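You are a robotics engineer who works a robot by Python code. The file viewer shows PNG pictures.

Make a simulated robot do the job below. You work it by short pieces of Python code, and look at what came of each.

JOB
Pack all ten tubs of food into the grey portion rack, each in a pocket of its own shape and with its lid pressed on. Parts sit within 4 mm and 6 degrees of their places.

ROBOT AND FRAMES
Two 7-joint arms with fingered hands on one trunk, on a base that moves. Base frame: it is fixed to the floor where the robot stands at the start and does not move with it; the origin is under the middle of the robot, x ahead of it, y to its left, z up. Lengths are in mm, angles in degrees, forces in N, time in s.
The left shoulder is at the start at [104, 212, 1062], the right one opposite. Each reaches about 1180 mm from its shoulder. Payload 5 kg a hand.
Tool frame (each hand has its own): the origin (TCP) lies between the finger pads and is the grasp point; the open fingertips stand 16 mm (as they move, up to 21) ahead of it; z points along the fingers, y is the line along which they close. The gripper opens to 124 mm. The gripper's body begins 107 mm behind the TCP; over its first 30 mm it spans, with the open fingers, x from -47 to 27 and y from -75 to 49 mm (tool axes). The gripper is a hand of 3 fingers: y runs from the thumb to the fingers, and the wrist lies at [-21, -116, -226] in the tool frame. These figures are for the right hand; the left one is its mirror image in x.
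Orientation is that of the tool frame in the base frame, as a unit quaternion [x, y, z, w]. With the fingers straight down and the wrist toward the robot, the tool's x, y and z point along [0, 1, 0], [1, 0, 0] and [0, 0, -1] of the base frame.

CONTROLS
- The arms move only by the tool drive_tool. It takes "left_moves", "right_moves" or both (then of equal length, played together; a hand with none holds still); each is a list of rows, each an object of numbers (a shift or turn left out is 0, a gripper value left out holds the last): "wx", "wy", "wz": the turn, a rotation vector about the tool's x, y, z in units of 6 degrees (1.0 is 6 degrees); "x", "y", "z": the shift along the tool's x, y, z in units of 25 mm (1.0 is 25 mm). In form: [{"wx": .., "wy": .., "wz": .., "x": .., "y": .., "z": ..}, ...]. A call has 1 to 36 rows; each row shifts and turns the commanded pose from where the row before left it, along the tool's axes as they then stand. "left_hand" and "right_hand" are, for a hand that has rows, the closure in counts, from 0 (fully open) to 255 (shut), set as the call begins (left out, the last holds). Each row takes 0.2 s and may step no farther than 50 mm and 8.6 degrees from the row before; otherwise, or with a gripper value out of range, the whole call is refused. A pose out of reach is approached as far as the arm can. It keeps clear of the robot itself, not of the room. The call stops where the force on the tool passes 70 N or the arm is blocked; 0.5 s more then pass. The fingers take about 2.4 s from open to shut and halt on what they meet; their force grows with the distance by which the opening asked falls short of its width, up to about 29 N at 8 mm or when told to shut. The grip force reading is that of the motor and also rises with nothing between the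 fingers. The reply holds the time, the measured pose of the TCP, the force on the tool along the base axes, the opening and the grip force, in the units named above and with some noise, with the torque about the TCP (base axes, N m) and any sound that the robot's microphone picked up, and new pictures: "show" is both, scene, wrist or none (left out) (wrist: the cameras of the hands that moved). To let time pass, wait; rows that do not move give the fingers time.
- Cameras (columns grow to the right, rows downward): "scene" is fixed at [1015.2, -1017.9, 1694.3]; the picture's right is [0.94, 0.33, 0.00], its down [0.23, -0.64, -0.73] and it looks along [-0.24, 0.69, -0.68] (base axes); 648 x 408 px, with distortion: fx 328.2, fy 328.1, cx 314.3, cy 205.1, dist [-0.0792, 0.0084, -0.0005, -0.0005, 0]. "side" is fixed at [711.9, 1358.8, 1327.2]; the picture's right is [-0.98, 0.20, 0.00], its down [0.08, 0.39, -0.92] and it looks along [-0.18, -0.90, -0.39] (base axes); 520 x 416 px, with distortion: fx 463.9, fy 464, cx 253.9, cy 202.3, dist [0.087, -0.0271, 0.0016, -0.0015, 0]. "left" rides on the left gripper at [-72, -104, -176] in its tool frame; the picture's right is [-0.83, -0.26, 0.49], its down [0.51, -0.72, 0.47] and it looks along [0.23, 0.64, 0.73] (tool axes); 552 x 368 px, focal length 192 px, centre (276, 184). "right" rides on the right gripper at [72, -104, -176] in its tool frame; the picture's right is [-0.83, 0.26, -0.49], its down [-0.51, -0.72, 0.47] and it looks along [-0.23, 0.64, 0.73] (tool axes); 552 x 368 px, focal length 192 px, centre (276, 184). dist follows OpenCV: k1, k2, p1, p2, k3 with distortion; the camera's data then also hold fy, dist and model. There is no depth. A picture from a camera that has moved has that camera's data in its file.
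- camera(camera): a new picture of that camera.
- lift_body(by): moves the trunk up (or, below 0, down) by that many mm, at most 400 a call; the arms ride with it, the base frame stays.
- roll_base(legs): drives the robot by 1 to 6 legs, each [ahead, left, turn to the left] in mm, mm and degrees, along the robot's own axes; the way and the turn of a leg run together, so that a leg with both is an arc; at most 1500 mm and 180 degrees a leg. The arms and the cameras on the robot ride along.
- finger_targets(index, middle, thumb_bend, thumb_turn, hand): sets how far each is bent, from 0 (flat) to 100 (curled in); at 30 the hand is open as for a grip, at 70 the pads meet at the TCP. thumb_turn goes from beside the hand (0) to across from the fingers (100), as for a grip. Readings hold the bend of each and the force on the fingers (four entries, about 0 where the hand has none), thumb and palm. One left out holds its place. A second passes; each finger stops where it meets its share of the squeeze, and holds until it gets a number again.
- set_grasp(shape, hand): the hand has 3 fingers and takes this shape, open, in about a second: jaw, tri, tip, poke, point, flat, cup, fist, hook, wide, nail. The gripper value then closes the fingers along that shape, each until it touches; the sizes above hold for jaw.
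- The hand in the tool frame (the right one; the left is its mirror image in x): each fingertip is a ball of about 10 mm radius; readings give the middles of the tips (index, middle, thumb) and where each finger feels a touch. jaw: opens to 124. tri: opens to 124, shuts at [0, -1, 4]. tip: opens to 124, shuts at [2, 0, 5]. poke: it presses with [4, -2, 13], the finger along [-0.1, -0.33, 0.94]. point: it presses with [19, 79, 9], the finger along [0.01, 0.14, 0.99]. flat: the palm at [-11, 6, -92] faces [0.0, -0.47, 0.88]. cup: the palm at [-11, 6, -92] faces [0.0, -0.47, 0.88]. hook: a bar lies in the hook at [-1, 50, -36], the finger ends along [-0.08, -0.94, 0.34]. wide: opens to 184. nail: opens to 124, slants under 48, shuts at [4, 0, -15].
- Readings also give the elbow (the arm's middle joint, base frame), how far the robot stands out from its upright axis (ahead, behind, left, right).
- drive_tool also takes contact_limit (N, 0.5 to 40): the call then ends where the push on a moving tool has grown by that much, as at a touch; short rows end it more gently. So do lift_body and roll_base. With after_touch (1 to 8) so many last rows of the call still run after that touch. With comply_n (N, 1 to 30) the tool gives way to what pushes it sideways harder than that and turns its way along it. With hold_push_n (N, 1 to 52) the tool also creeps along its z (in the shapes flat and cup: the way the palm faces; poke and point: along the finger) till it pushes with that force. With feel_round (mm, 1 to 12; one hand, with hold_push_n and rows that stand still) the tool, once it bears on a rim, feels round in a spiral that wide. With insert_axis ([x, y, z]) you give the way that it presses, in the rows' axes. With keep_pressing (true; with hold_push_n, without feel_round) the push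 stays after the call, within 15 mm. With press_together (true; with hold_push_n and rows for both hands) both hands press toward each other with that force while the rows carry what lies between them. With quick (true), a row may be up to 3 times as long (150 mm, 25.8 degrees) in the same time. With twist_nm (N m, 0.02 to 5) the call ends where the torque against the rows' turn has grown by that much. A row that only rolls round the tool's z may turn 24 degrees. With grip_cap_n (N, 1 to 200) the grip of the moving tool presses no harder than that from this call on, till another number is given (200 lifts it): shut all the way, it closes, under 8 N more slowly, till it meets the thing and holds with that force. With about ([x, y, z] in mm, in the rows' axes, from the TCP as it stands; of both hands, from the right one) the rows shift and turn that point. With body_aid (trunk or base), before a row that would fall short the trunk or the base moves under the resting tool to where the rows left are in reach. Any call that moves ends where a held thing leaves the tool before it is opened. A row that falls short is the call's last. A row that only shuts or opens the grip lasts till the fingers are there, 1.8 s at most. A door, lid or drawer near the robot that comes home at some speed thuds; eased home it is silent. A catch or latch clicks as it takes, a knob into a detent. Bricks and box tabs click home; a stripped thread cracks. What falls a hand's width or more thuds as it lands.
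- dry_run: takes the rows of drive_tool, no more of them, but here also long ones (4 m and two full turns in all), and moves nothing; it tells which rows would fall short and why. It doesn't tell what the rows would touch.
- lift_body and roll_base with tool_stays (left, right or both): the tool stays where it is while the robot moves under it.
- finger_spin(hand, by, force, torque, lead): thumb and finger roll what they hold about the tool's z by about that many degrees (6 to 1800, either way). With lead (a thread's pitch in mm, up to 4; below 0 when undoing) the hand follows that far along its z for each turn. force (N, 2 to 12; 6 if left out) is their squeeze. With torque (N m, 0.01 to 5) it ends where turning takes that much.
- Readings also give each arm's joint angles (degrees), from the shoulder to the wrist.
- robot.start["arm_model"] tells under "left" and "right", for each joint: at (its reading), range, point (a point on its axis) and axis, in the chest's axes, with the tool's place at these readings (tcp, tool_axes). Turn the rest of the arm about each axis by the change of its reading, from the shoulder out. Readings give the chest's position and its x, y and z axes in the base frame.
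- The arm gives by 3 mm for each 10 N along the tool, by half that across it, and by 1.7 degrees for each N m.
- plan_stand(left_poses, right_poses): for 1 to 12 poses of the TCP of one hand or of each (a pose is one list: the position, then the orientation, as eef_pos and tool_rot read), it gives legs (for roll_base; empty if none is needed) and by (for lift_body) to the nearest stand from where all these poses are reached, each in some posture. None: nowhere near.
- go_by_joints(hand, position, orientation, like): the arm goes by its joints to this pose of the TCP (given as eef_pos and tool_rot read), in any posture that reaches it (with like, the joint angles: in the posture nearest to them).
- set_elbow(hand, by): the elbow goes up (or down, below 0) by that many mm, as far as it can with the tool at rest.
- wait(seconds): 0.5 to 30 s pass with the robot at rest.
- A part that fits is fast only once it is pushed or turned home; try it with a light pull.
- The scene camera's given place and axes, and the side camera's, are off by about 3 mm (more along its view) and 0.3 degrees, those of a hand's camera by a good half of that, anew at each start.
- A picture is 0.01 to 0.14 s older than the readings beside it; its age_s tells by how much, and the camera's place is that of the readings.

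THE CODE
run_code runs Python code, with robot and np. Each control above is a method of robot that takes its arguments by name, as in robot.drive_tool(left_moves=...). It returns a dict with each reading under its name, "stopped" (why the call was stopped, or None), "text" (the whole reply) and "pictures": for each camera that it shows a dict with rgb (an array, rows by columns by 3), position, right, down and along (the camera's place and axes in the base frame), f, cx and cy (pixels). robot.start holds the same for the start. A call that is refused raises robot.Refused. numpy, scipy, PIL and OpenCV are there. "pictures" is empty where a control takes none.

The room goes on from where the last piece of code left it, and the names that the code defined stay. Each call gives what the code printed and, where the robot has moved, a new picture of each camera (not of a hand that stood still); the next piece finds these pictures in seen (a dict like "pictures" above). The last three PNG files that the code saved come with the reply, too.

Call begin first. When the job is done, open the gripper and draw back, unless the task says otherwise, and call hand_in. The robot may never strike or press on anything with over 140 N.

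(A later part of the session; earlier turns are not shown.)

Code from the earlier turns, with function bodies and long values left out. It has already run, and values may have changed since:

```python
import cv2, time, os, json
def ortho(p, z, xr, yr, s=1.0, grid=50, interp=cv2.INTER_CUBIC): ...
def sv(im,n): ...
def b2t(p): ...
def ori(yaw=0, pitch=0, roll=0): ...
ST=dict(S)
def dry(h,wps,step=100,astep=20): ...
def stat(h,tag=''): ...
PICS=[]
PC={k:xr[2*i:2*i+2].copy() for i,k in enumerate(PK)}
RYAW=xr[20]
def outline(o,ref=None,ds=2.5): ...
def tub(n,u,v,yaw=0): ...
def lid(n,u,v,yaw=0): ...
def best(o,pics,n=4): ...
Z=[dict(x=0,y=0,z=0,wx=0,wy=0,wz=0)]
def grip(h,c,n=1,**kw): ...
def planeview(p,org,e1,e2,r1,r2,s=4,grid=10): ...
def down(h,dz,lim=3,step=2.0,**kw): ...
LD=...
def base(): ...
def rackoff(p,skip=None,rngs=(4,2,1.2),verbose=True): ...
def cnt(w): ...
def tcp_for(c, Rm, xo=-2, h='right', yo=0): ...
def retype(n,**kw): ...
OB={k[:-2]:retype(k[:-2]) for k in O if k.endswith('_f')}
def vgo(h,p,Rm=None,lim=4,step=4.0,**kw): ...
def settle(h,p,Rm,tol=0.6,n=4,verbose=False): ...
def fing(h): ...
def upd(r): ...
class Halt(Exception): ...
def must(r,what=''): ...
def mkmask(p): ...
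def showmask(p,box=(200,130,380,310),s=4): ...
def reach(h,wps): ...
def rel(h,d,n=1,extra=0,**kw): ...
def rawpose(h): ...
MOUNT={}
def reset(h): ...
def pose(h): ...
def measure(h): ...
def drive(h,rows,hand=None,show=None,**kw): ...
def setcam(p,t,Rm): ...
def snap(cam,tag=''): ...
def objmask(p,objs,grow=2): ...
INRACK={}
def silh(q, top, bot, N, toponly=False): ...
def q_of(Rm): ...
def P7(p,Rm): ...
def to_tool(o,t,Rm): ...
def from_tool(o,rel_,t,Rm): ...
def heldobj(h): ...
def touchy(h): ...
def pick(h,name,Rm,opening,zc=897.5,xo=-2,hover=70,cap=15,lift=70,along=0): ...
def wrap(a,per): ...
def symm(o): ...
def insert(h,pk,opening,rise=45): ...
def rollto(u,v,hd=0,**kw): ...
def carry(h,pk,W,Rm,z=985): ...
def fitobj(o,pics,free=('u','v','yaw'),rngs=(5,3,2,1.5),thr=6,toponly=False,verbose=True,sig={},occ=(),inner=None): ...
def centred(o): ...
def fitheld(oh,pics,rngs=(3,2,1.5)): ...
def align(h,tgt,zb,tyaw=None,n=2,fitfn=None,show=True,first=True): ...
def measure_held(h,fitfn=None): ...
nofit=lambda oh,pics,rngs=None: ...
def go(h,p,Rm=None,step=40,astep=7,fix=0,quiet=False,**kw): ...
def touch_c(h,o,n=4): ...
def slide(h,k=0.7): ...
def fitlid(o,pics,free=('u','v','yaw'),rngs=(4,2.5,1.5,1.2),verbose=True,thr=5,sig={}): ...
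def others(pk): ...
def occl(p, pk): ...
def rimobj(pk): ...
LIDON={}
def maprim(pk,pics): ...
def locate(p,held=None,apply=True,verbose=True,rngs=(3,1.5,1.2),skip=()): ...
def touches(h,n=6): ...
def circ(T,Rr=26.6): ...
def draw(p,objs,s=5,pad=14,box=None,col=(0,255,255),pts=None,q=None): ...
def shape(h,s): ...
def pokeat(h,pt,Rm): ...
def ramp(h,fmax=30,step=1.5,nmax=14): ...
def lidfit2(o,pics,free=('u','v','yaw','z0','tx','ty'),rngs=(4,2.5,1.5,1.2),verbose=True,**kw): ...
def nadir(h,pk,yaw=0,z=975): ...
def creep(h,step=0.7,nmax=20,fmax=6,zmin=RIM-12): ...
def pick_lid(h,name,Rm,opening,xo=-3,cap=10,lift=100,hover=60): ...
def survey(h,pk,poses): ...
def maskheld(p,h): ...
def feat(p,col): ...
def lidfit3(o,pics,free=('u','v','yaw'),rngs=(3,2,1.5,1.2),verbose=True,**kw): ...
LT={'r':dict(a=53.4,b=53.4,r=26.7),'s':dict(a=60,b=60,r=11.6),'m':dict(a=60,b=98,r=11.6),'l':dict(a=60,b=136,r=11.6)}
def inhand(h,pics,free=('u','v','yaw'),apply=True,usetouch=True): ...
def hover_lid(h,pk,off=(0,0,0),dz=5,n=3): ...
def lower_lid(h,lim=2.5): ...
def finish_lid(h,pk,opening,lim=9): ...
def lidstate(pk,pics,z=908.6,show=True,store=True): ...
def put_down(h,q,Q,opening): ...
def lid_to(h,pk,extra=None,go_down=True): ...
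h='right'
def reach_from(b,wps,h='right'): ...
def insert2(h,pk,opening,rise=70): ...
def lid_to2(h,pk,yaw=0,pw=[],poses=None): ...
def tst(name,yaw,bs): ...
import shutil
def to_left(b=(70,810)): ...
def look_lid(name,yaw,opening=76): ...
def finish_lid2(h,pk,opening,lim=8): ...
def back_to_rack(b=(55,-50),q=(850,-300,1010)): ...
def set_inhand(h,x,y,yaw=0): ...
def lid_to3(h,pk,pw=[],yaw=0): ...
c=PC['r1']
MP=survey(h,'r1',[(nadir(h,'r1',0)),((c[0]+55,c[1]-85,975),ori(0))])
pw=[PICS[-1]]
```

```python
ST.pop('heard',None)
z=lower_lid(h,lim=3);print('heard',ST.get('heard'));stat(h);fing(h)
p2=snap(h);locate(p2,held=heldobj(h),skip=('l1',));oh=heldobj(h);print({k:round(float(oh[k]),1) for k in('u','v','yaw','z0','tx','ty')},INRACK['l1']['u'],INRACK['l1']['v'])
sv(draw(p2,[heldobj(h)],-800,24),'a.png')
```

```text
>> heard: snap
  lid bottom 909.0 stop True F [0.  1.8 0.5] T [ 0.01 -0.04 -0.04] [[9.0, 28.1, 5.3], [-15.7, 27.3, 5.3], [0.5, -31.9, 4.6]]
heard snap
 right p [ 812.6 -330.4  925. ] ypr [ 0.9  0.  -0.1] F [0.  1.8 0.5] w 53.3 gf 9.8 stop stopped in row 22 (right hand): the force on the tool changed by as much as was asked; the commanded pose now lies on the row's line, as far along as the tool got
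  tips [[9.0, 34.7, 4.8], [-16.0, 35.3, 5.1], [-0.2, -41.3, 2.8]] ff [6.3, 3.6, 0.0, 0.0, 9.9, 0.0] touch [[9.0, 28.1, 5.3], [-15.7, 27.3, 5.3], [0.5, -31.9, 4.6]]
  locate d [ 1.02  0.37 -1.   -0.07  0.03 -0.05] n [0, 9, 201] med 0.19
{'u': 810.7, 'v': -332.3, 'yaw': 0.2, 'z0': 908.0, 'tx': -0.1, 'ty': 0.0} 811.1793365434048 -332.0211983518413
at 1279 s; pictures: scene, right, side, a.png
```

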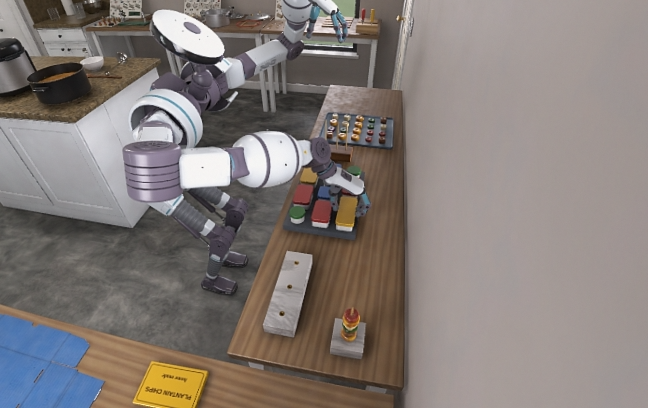

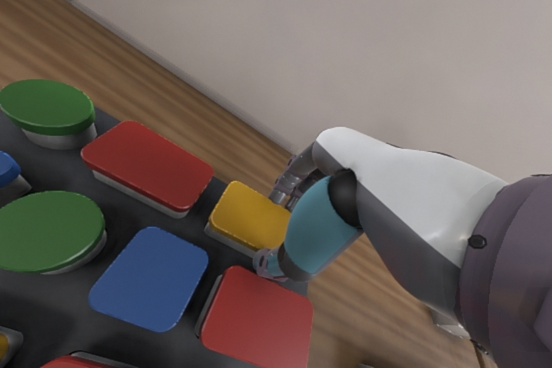

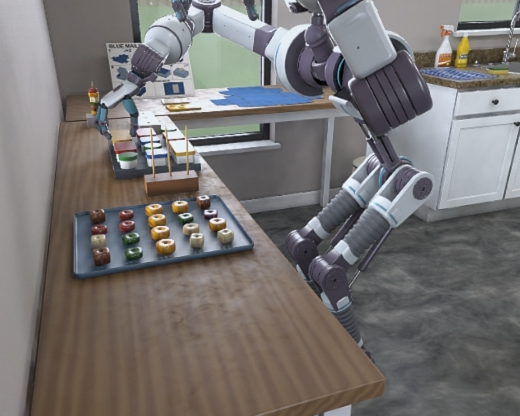

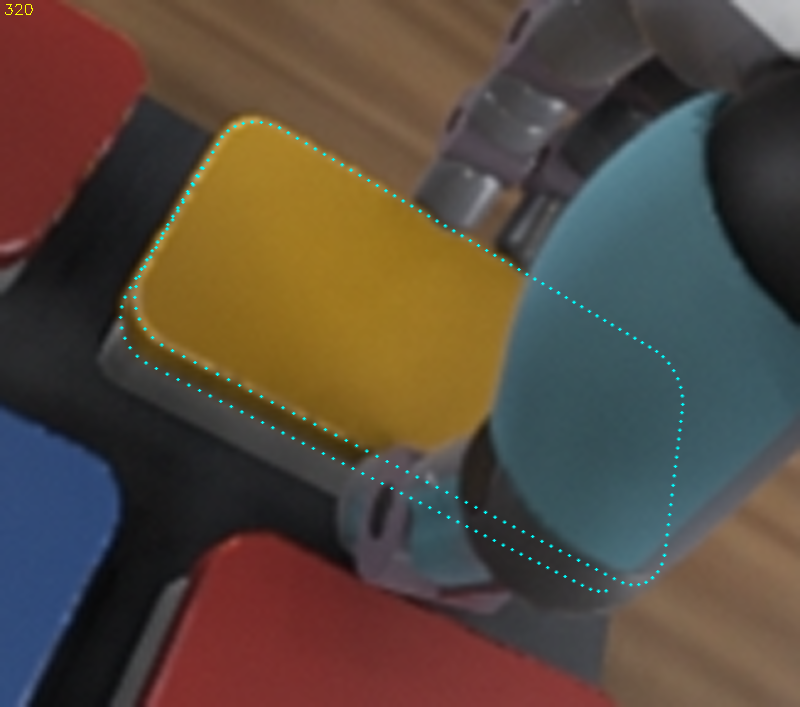

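```python
finish_lid2(h,'l1',61)
c=PC['l1']
MP=survey(h,'l1',[(nadir(h,'l1',0)),((c[0]+55,c[1]-85,975),ori(0))])
lidstate('l1',MP);shutil.copy('a.png','b.png')
print(MOUNT[h])
for Q in (ori(90,-20),ori(90,0),ori(60,-20),ori(0,-20)):
    print(np.round(Q@MOUNT[h][0]),np.round(Q@np.array([-0.23,0.64,0.73]),2),np.round(Q@[-21,-116,-226]))
```

```text
pressed; bottom 908.4 stop True [[9.6, 27.1, 5.1], [-15.3, 27.5, 4.2], [0.1, -32.1, 2.4]]
  tips [[8.8, 37.8, 4.8], [-16.0, 37.8, 5.1], [-0.4, -44.2, 3.3]] ff [0.1, 0.0, 0.1, 0.1, 0.5, 0.1] touch [None, None, [0.3, -56.3, 2.7]]
  locate d [ 1.45 -0.35  0.54 -0.   -0.18 -0.  ] n [0, 43, 13] med 0.18
  locate d [ 0.43 -0.82  0.58  0.1  -0.13  0.  ] n [0, 18, 67] med 0.23
l1 top lid bottom z 909.8 off pocket [ 0.9 -1.1] yaw 0.5 tilt -0.3 -3.2 n 285 med 0.38
l1 sil lid bottom z 910.7 off pocket [ 0.6 -1.1] yaw 0.5 tilt -0.1 1.5 n 292 med 0.19
(array([  72.65, -104.06, -176.34]), array([[-0.83, -0.51, -0.23],
       [ 0.26, -0.72,  0.64],
       [-0.49,  0.47,  0.73]]))
[ -73. -158.  130.] [ 0.23  0.85 -0.47] [  21. -186.  173.]
[ -73. -104.  176.] [ 0.23  0.64 -0.73] [  21. -116.  226.]
[-142. -101.  130.] [ 0.62  0.62 -0.47] [ -75. -172.  173.]
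[-158.   73.  130.] [ 0.85 -0.23 -0.47] [-186.  -21.  173.]
at 1288 s; pictures: scene, right, side, a.png, b.png
```

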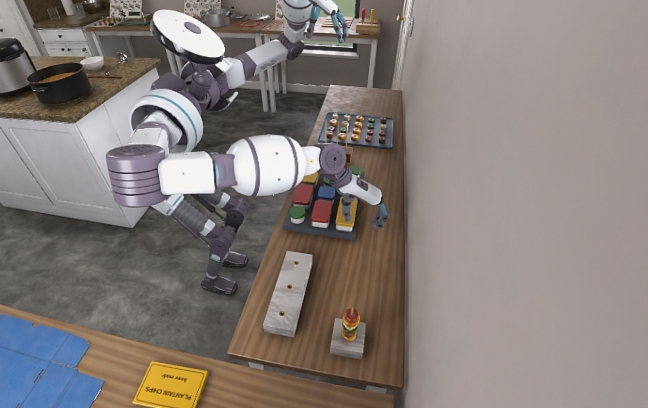

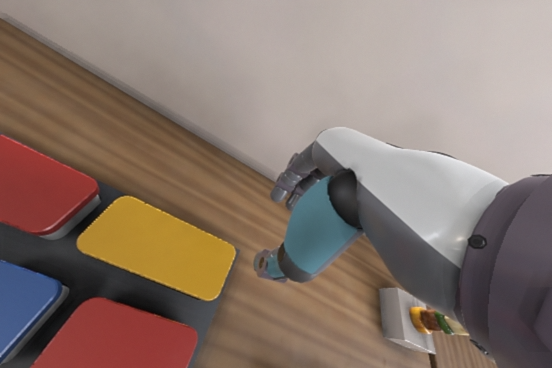

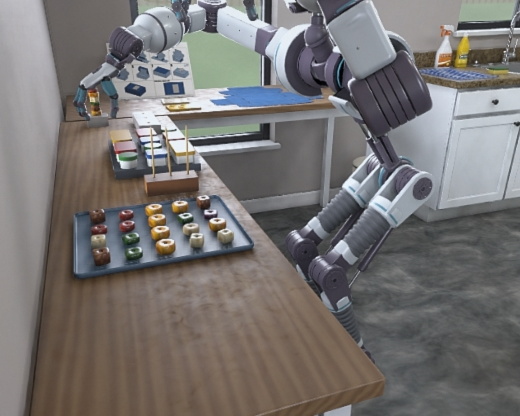

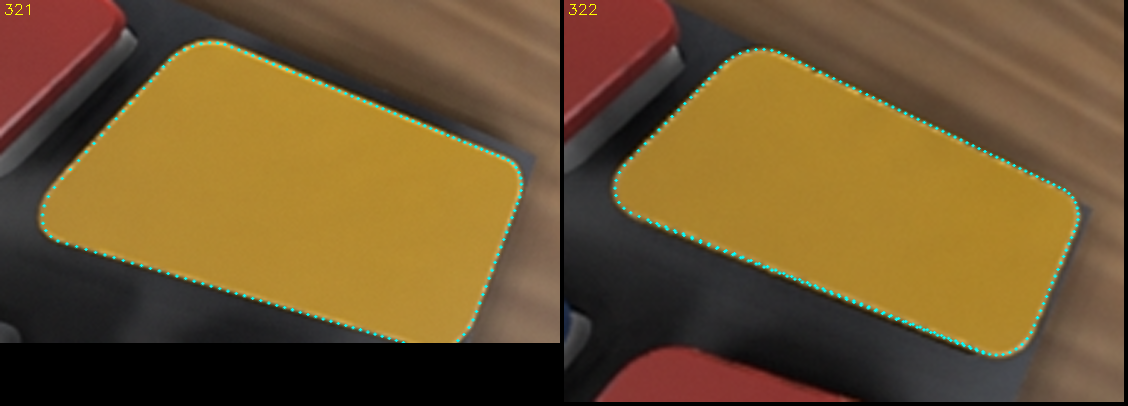

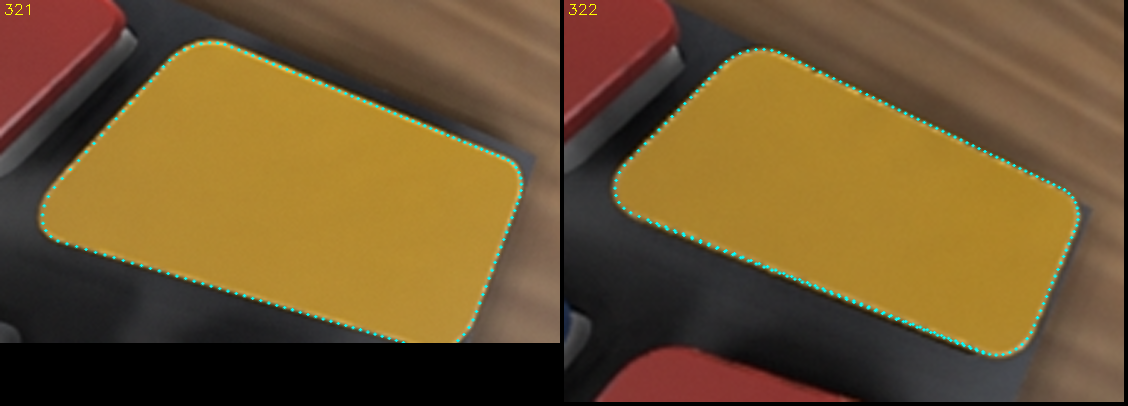

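```python
FP=[]
V=[((830,-430,990),ori(90,-20)),((830,-430,965),ori(90,-30)),((900,-420,965),ori(105,-25))]
for q,Q in V:
    print(dry(h,[(q,Q)])['text'][:120])
must(go(h,(850,-420,1000),ori(45,-10),quiet=True))
for q,Q in V[:2]:
    reach(h,[(q,Q)]);must(go(h,q,Q));p=snap(h);locate(p);FP.append(p)
print(b2t(ST[h+'_elbow']))
def nominal(pk): return dict(LIDON[pk],u=PC[pk][0],v=PC[pk][1],yaw=RYAW,z0=908.8,tx=0,ty=0,**LT[pk[0]])
sv(draw(FP[-1],[nominal(k) for k in PC],-1300,14),'a.png')
```

```text
every row is in reach
right fingertips at the last pose, as now bent (base frame): [[866.0, -276.0, 1003.0], [890.0, -27
every row is in reach
right fingertips at the last pose, as now bent (base frame): [[866.0, -278.0, 985.0], [890.0, -275
every row is in reach
right fingertips at the last pose, as now bent (base frame): [[925.0, -262.0, 982.0], [947.0, -253
 right p [ 830.9 -430.2  992.1] ypr [ 89.9 -20.1  -0. ] F [-0.5  0.7 -0.7] w 61.1 gf 0.1 stop None
  locate d [-0.5   0.1  -0.26  0.   -0.04  0.  ] n [0, 12, 415] med 0.16
 right p [ 829.2 -429.   965.9] ypr [ 89.9 -30.    0. ] F [0.3 1.1 0.2] w 61.1 gf 0.1 stop None
  locate d [ 0.33  0.63 -0.32 -0.08  0.17  0.02] n [0, 13, 414] med 0.17
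[ 414.88 -704.12 1161.3 ]
at 1293 s; pictures: scene, right, side, a.png
```

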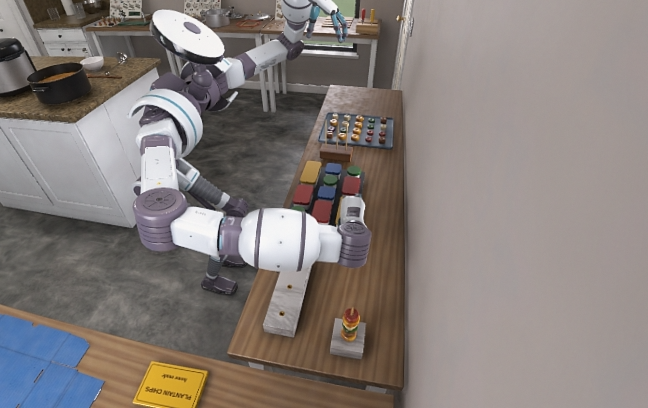

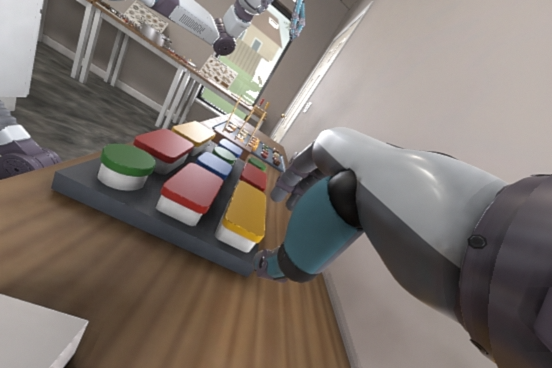

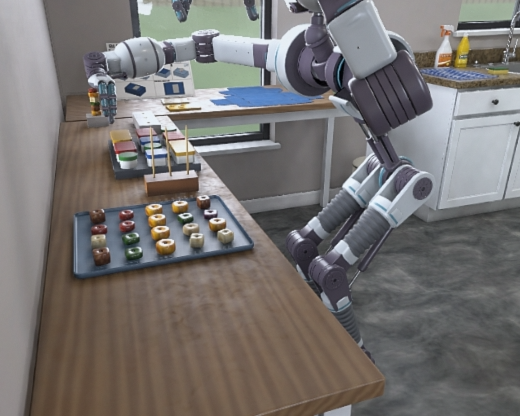

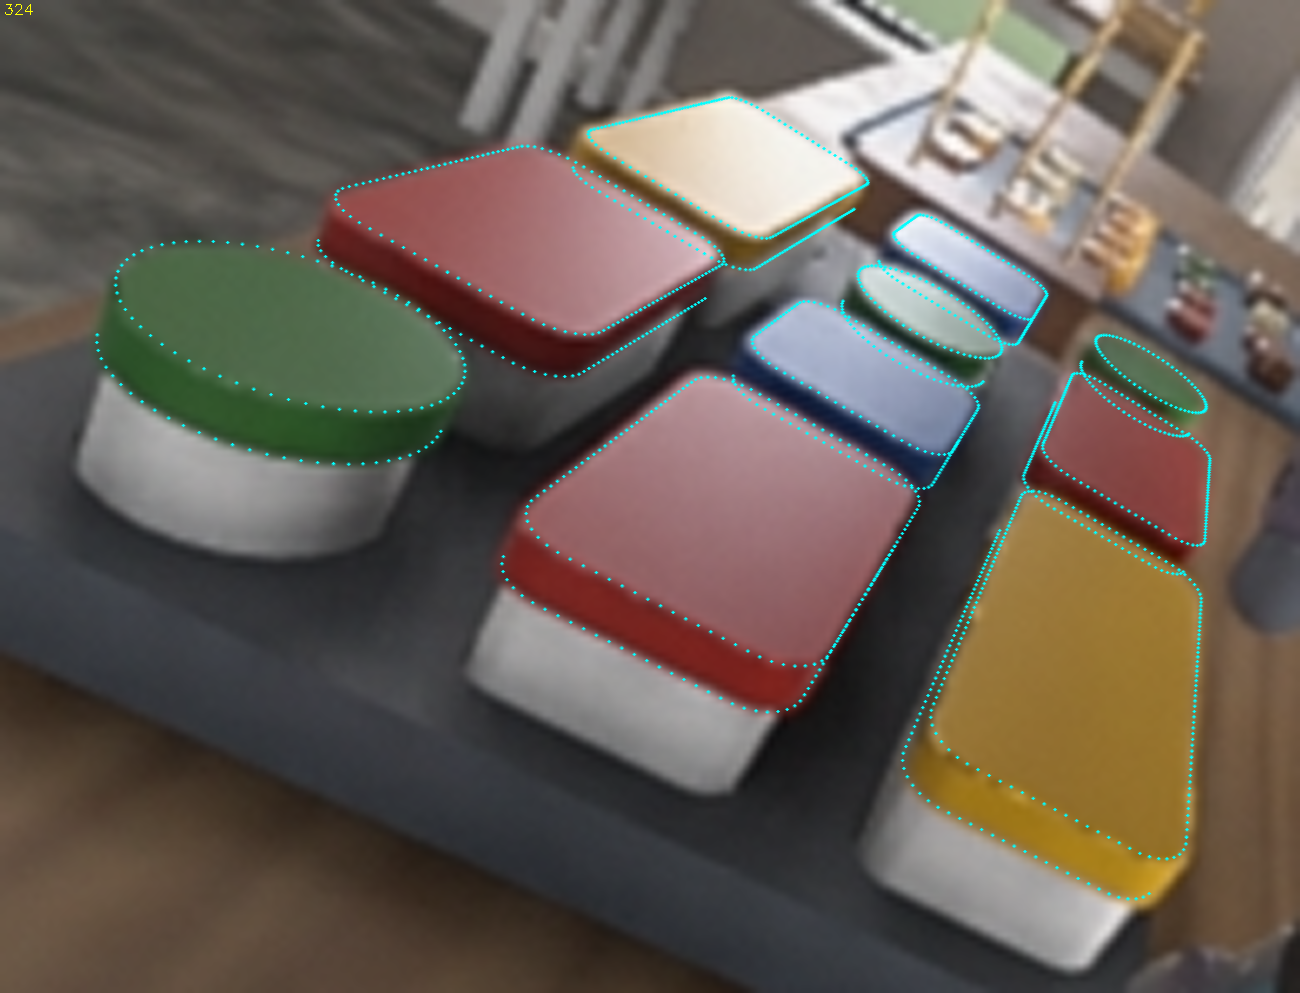

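```python
must(go(h,(820,-400,1010),ori(45,-20),quiet=True))
rollto(20,-40)
FP2=[]
for q,Q in [((720,-350,985),ori(0,-25)),((720,-210,985),ori(0,-25))]:
    t=dry(h,[(q,Q)])['text'];print(t[:150])
    if t.startswith('every'):
        must(go(h,q,Q));p=snap(h);locate(p,rngs=(5,3,1.5,1.2));FP2.append(p);print(b2t(ST[h+'_elbow']))
for i,p in enumerate(FP2): sv(draw(p,[nominal(k) for k in PC],-1400,14),'ab'[i]+'.png')
```

```text
base [ 19.31 -38.07   1.2 ] stop None
every row is in reach
right fingertips at the last pose, as now bent (base frame): [[797.0, -235.0, 998.0], [800.0, -259.0, 998.0], [724.0, -253.0, 96
 right p [ 717.3 -349.7  986. ] ypr [  0.1 -25.   -0.1] F [ 0.9  0.4 -0.1] w 61.1 gf 0.1 stop None
  locate d [ 1.25  0.21 -0.2   0.05  0.14  0.05] n [0, 5, 345] med 0.16
[ 235.34 -708.39 1187.9 ]
every row is in reach
right fingertips at the last pose, as now bent (base frame): [[780.0, -97.0, 998.0], [783.0, -121.0, 998.0], [706.0, -115.0, 965
 right p [ 720.7 -210.3  984.3] ypr [  0. -25.  -0.] F [ 0.4  0.6 -1.1] w 61.1 gf 0.0 stop None
  locate d [ 1.59  1.61 -0.4   0.08  0.1   0.27] n [0, 16, 299] med 0.15
[ 374.   -634.12 1247.1 ]
at 1301 s; pictures: scene, right, left, side, a.png, b.png
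```

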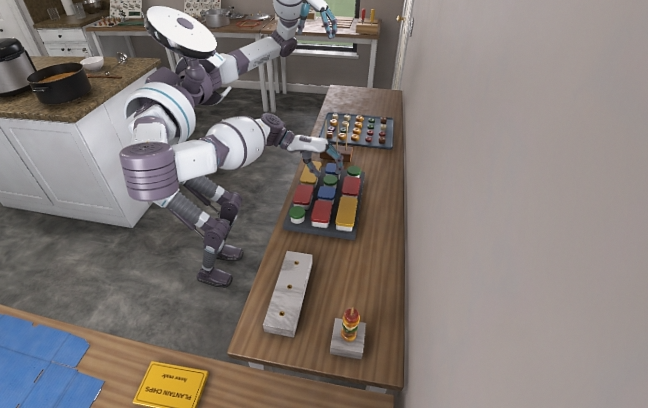

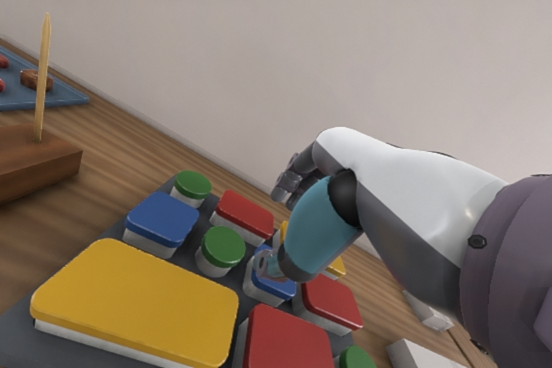

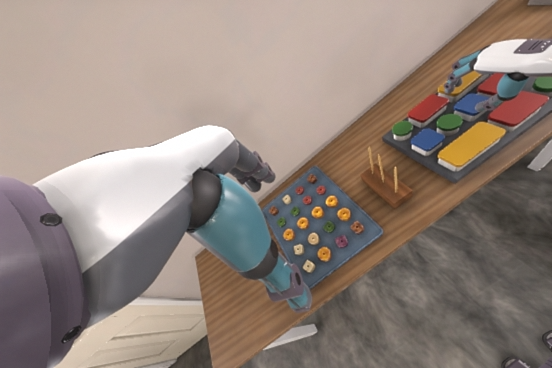

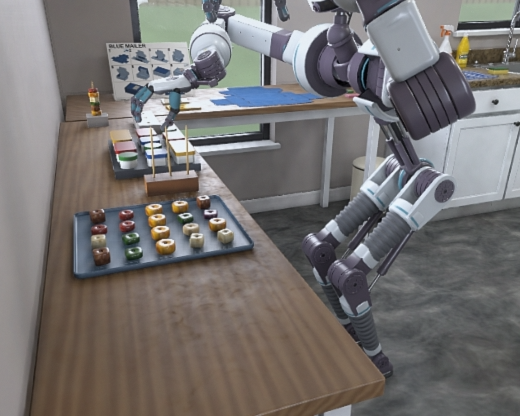

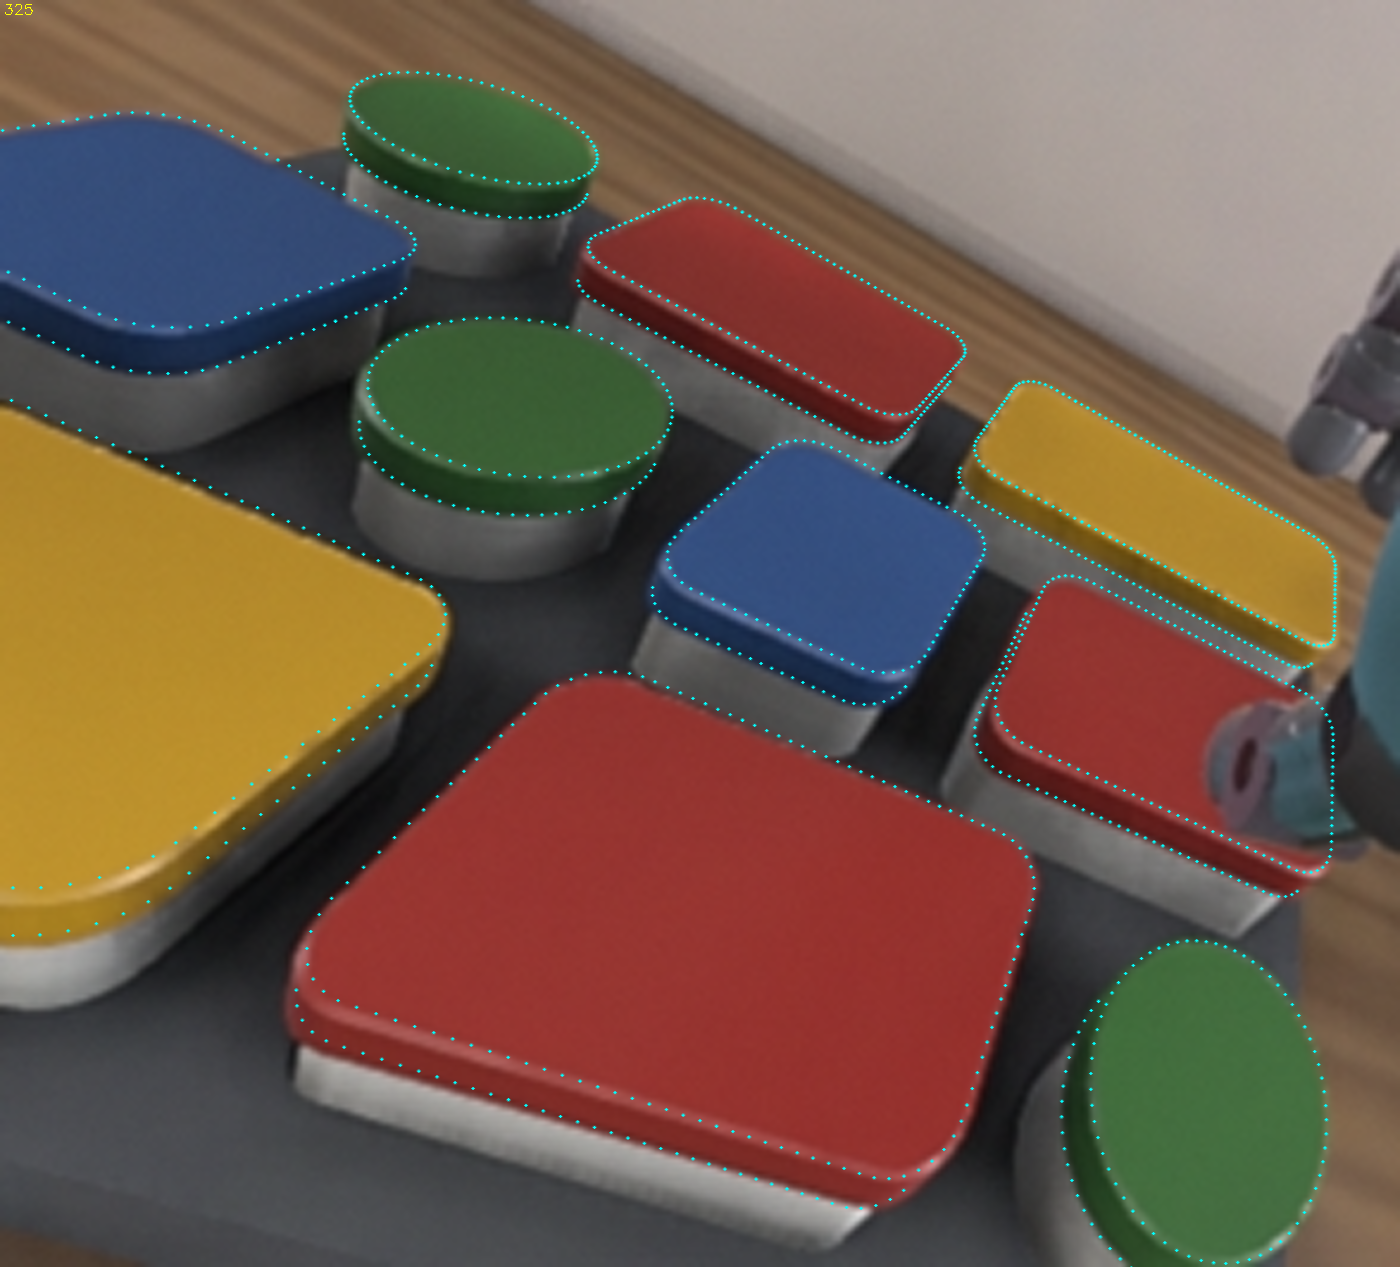

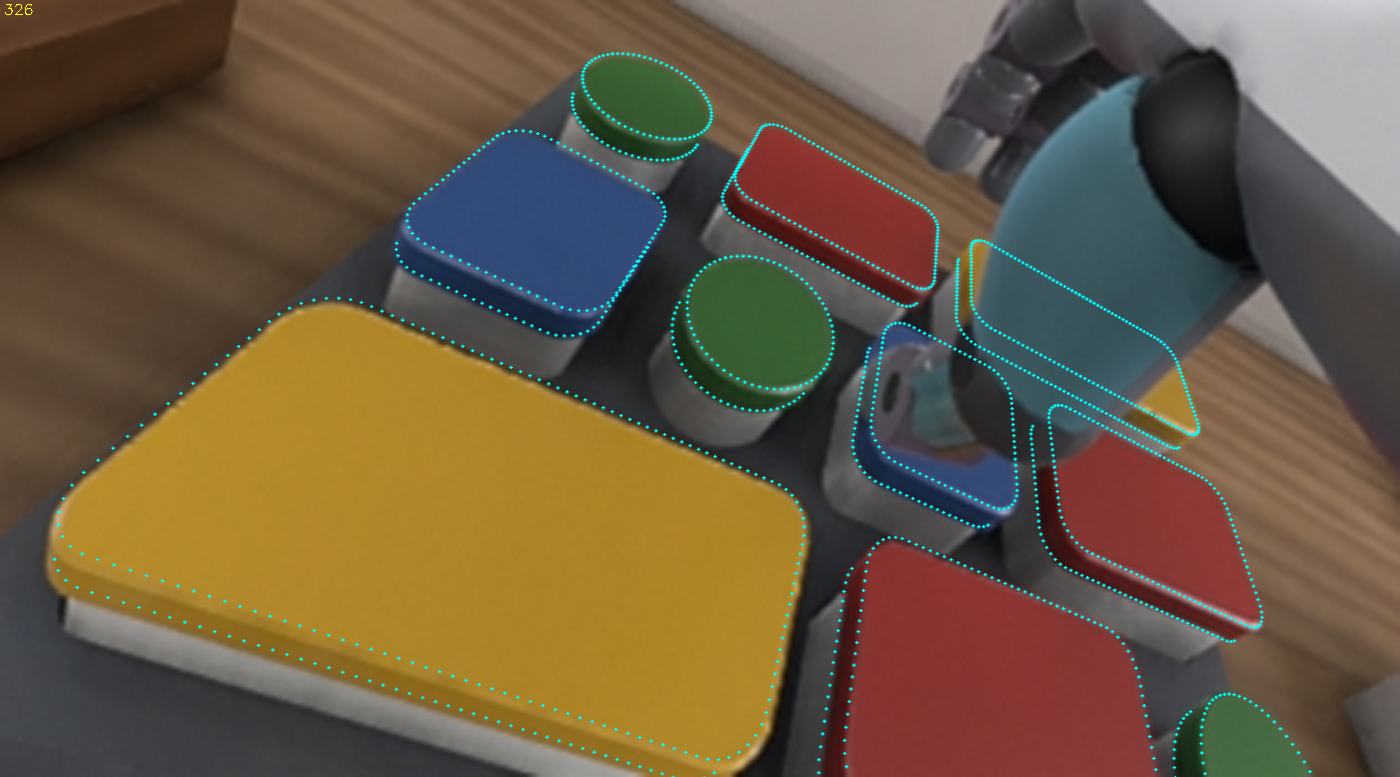

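```python
AP=FP+FP2
for pk in PC:
    o=dict(LD[pk[0]],name=pk,u=PC[pk][0],v=PC[pk][1],yaw=RYAW,z0=908.8,h=12,tx=0,ty=0);o.update(LT[pk[0]])
    ps=[]
    f=lidfit3(o,AP,free=('u','v','yaw','z0','tx','ty'),rngs=(2,1.5,1.2),verbose=False)
    print(pk,'z %.1f'%f['z0'],'off',np.round([f['u'],f['v']]-PC[pk],1),'yaw %.1f tilt %.1f %.1f n %d med %.2f'%(f['yaw']-RYAW,f['tx'],f['ty'],f['n'],f['med']))
must(go(h,(700,-280,1120),ori(0,-10),hand=0));drive(h,Z*6);stat(h)
rollto(-110,-40)
print(pose(h)[0],pose('left')[0],ST['left_grip_width'],ST['right_grip_width'])
S={c:robot.camera(camera=c)['pictures'][c]['rgb'] for c in('scene','side')}
S0={c:robot.start['pictures'][c]['rgb'] for c in('scene','side')}
from PIL import Image
def cr(im,b,s): return cv2.resize(im[b[1]:b[3],b[0]:b[2]],None,fx=s,fy=s,interpolation=cv2.INTER_CUBIC)
Image.fromarray(np.hstack([cr(S0['scene'],(220,70,420,380),3.2),cr(S['scene'],(220,70,420,380),3.2)])).save('a.png')
Image.fromarray(np.hstack([cr(S0['side'],(30,60,330,400),2.8),cr(S['side'],(30,60,330,400),2.8)])).save('b.png')
```

```text
r1 z 908.5 off [-1.6 -0.7] yaw 0.0 tilt 0.5 -1.7 n 264 med 0.15
m1 z 907.6 off [-0.1  0.4] yaw 1.5 tilt 0.9 -2.2 n 432 med 0.20
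l1 z 908.0 off [ 1.4 -0.7] yaw 0.6 tilt 0.3 -0.8 n 495 med 0.17
s1 z 907.9 off [-0.9  0. ] yaw 0.4 tilt 0.4 -0.8 n 333 med 0.17
r2 z 908.3 off [-1.   0.2] yaw 0.0 tilt 0.3 -1.3 n 261 med 0.17
s2 z 908.0 off [-1.  0.] yaw 0.5 tilt 0.9 -0.7 n 318 med 0.12
m2 z 908.2 off [-0.8 -0.4] yaw 1.4 tilt 0.4 -1.2 n 424 med 0.14
l2 z 908.7 off [-1.6 -1.1] yaw 0.2 tilt 0.0 -0.2 n 413 med 0.14
m3 z 908.4 off [-0.7 -0.5] yaw 1.7 tilt 0.7 -0.8 n 404 med 0.24
r3 z 908.3 off [ 0.4 -0.9] yaw 0.0 tilt 0.6 0.5 n 209 med 0.14
 right p [ 697.9 -285.  1122.4] ypr [ -0.1 -10.   -0. ] F [-0.1  0.5  0.3] w 117.5 gf 0.1 stop None
 right p [ 697.9 -285.  1122.4] ypr [ -0.1 -10.   -0. ] F [ 0.1 -0.2  0.3] w 117.5 gf 0.1 stop None
base [-106.    -38.47    1.3 ] stop None
[ 569.15 -285.28 1123.2 ] [ 445.06  304.62 1303.3 ] 124.2 117.5
at 1308 s; pictures: scene, right, left, side, a.png, b.png
```

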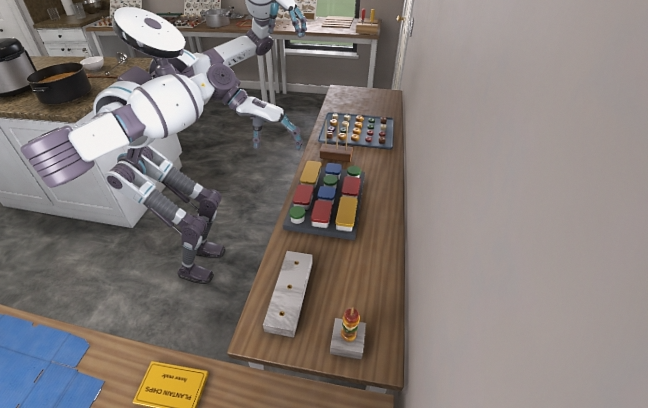

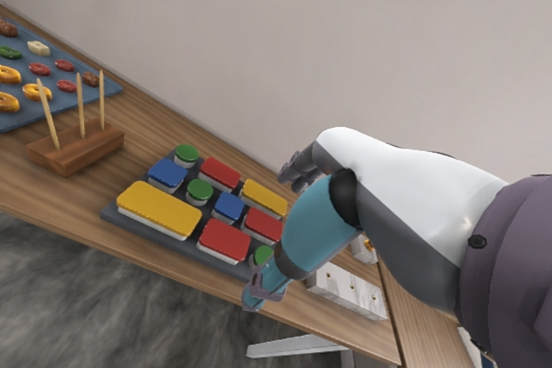

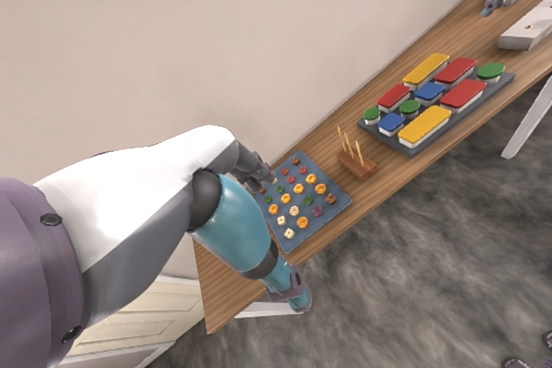

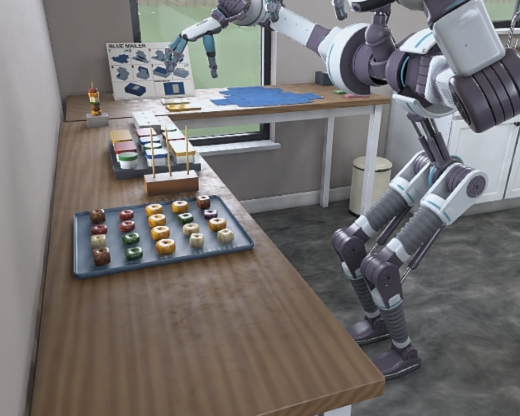

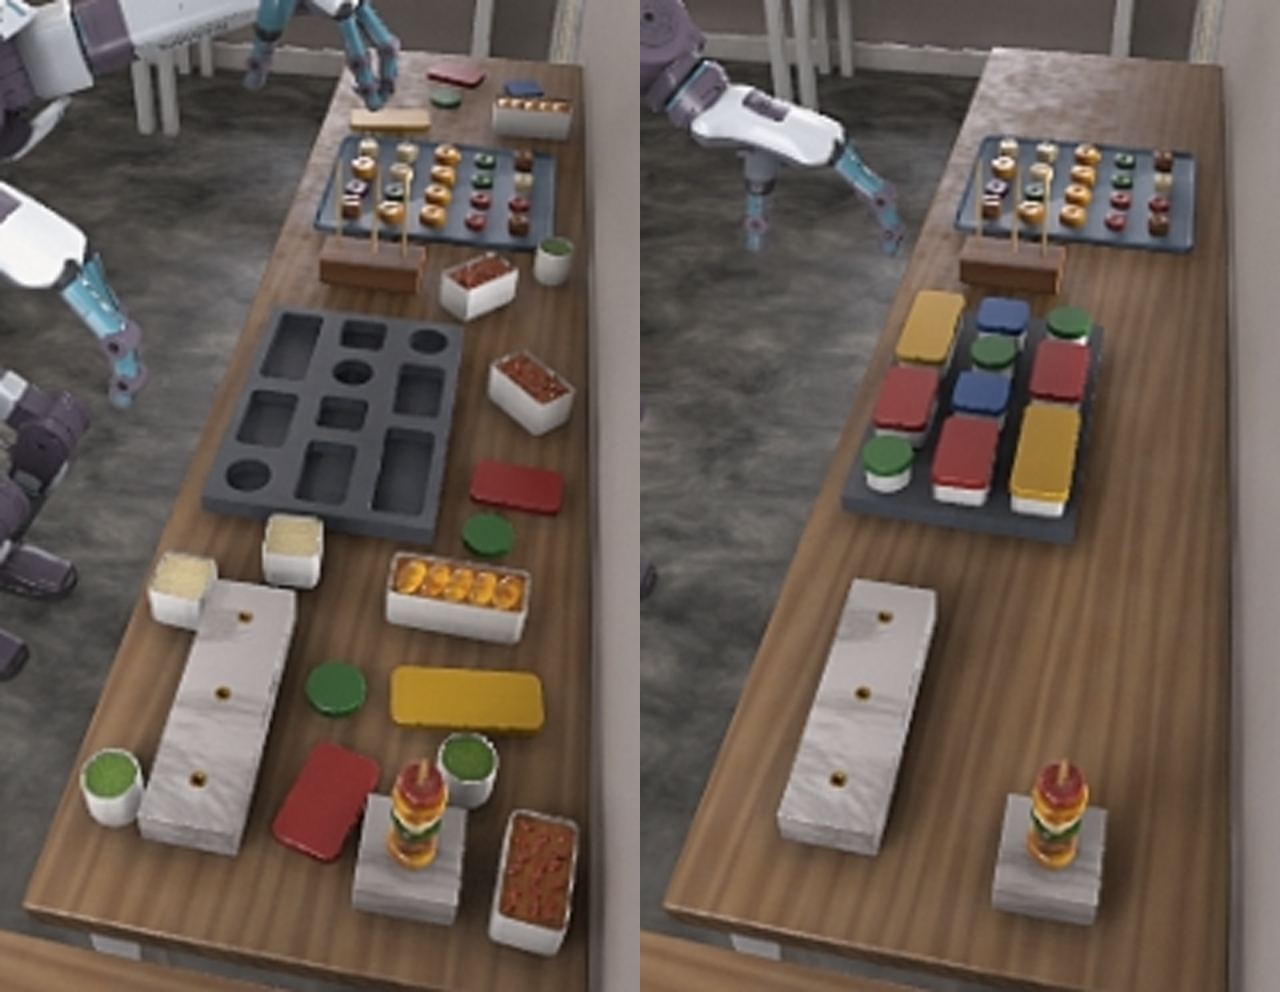

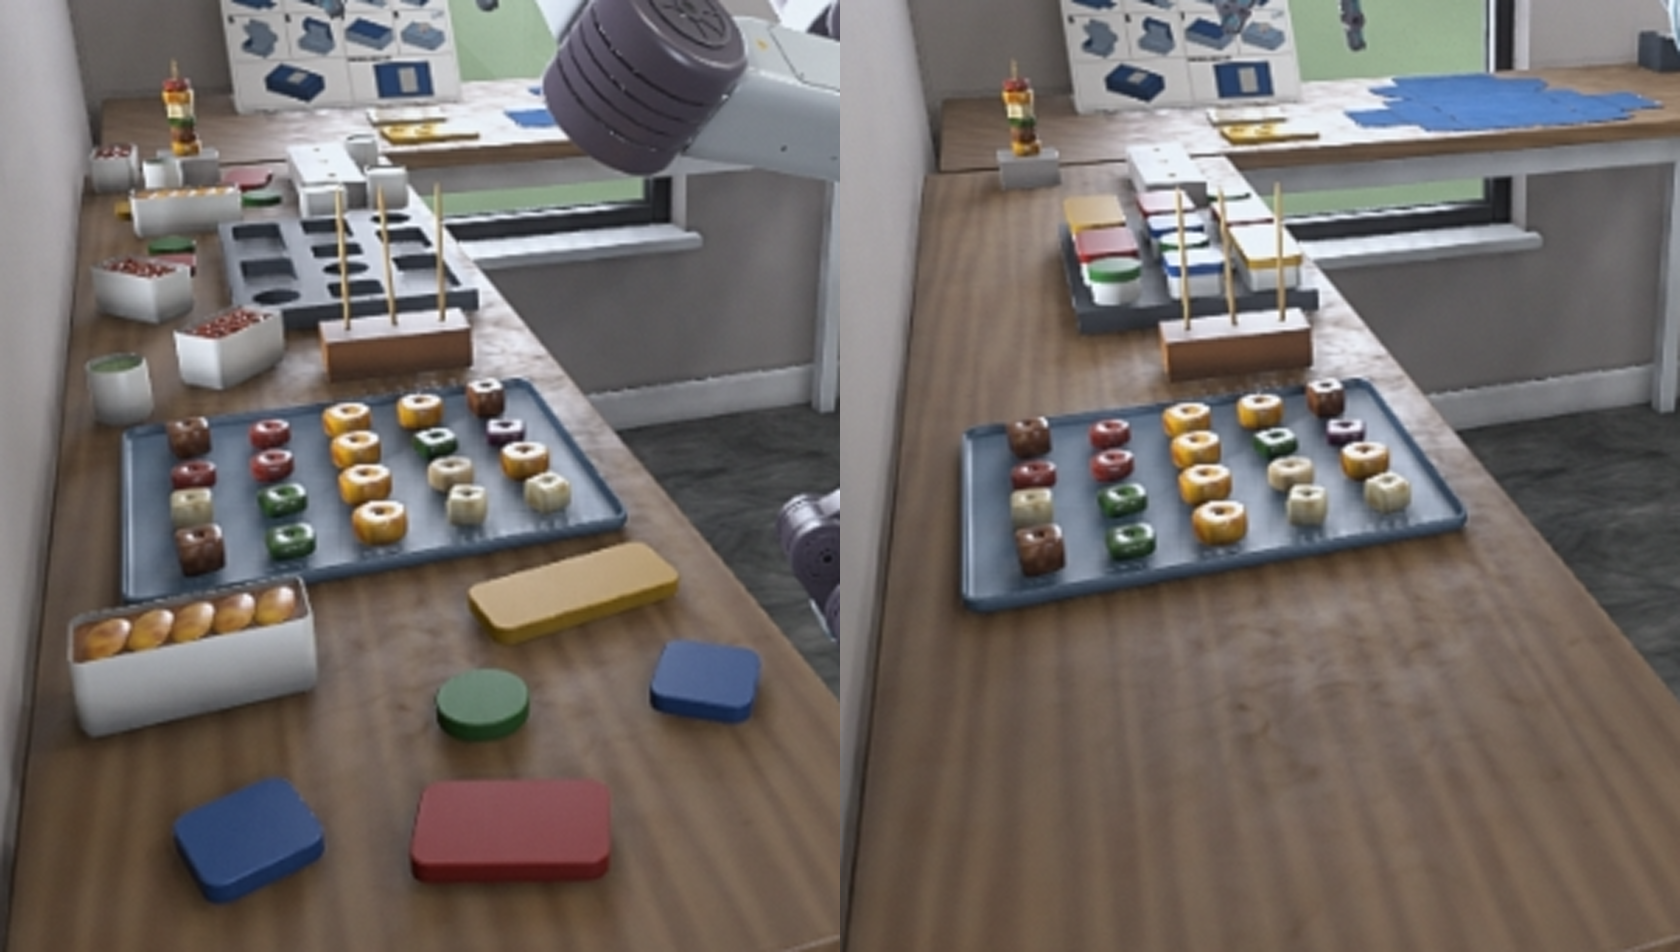

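Request:
hand_in()

```text
Handed in.
```

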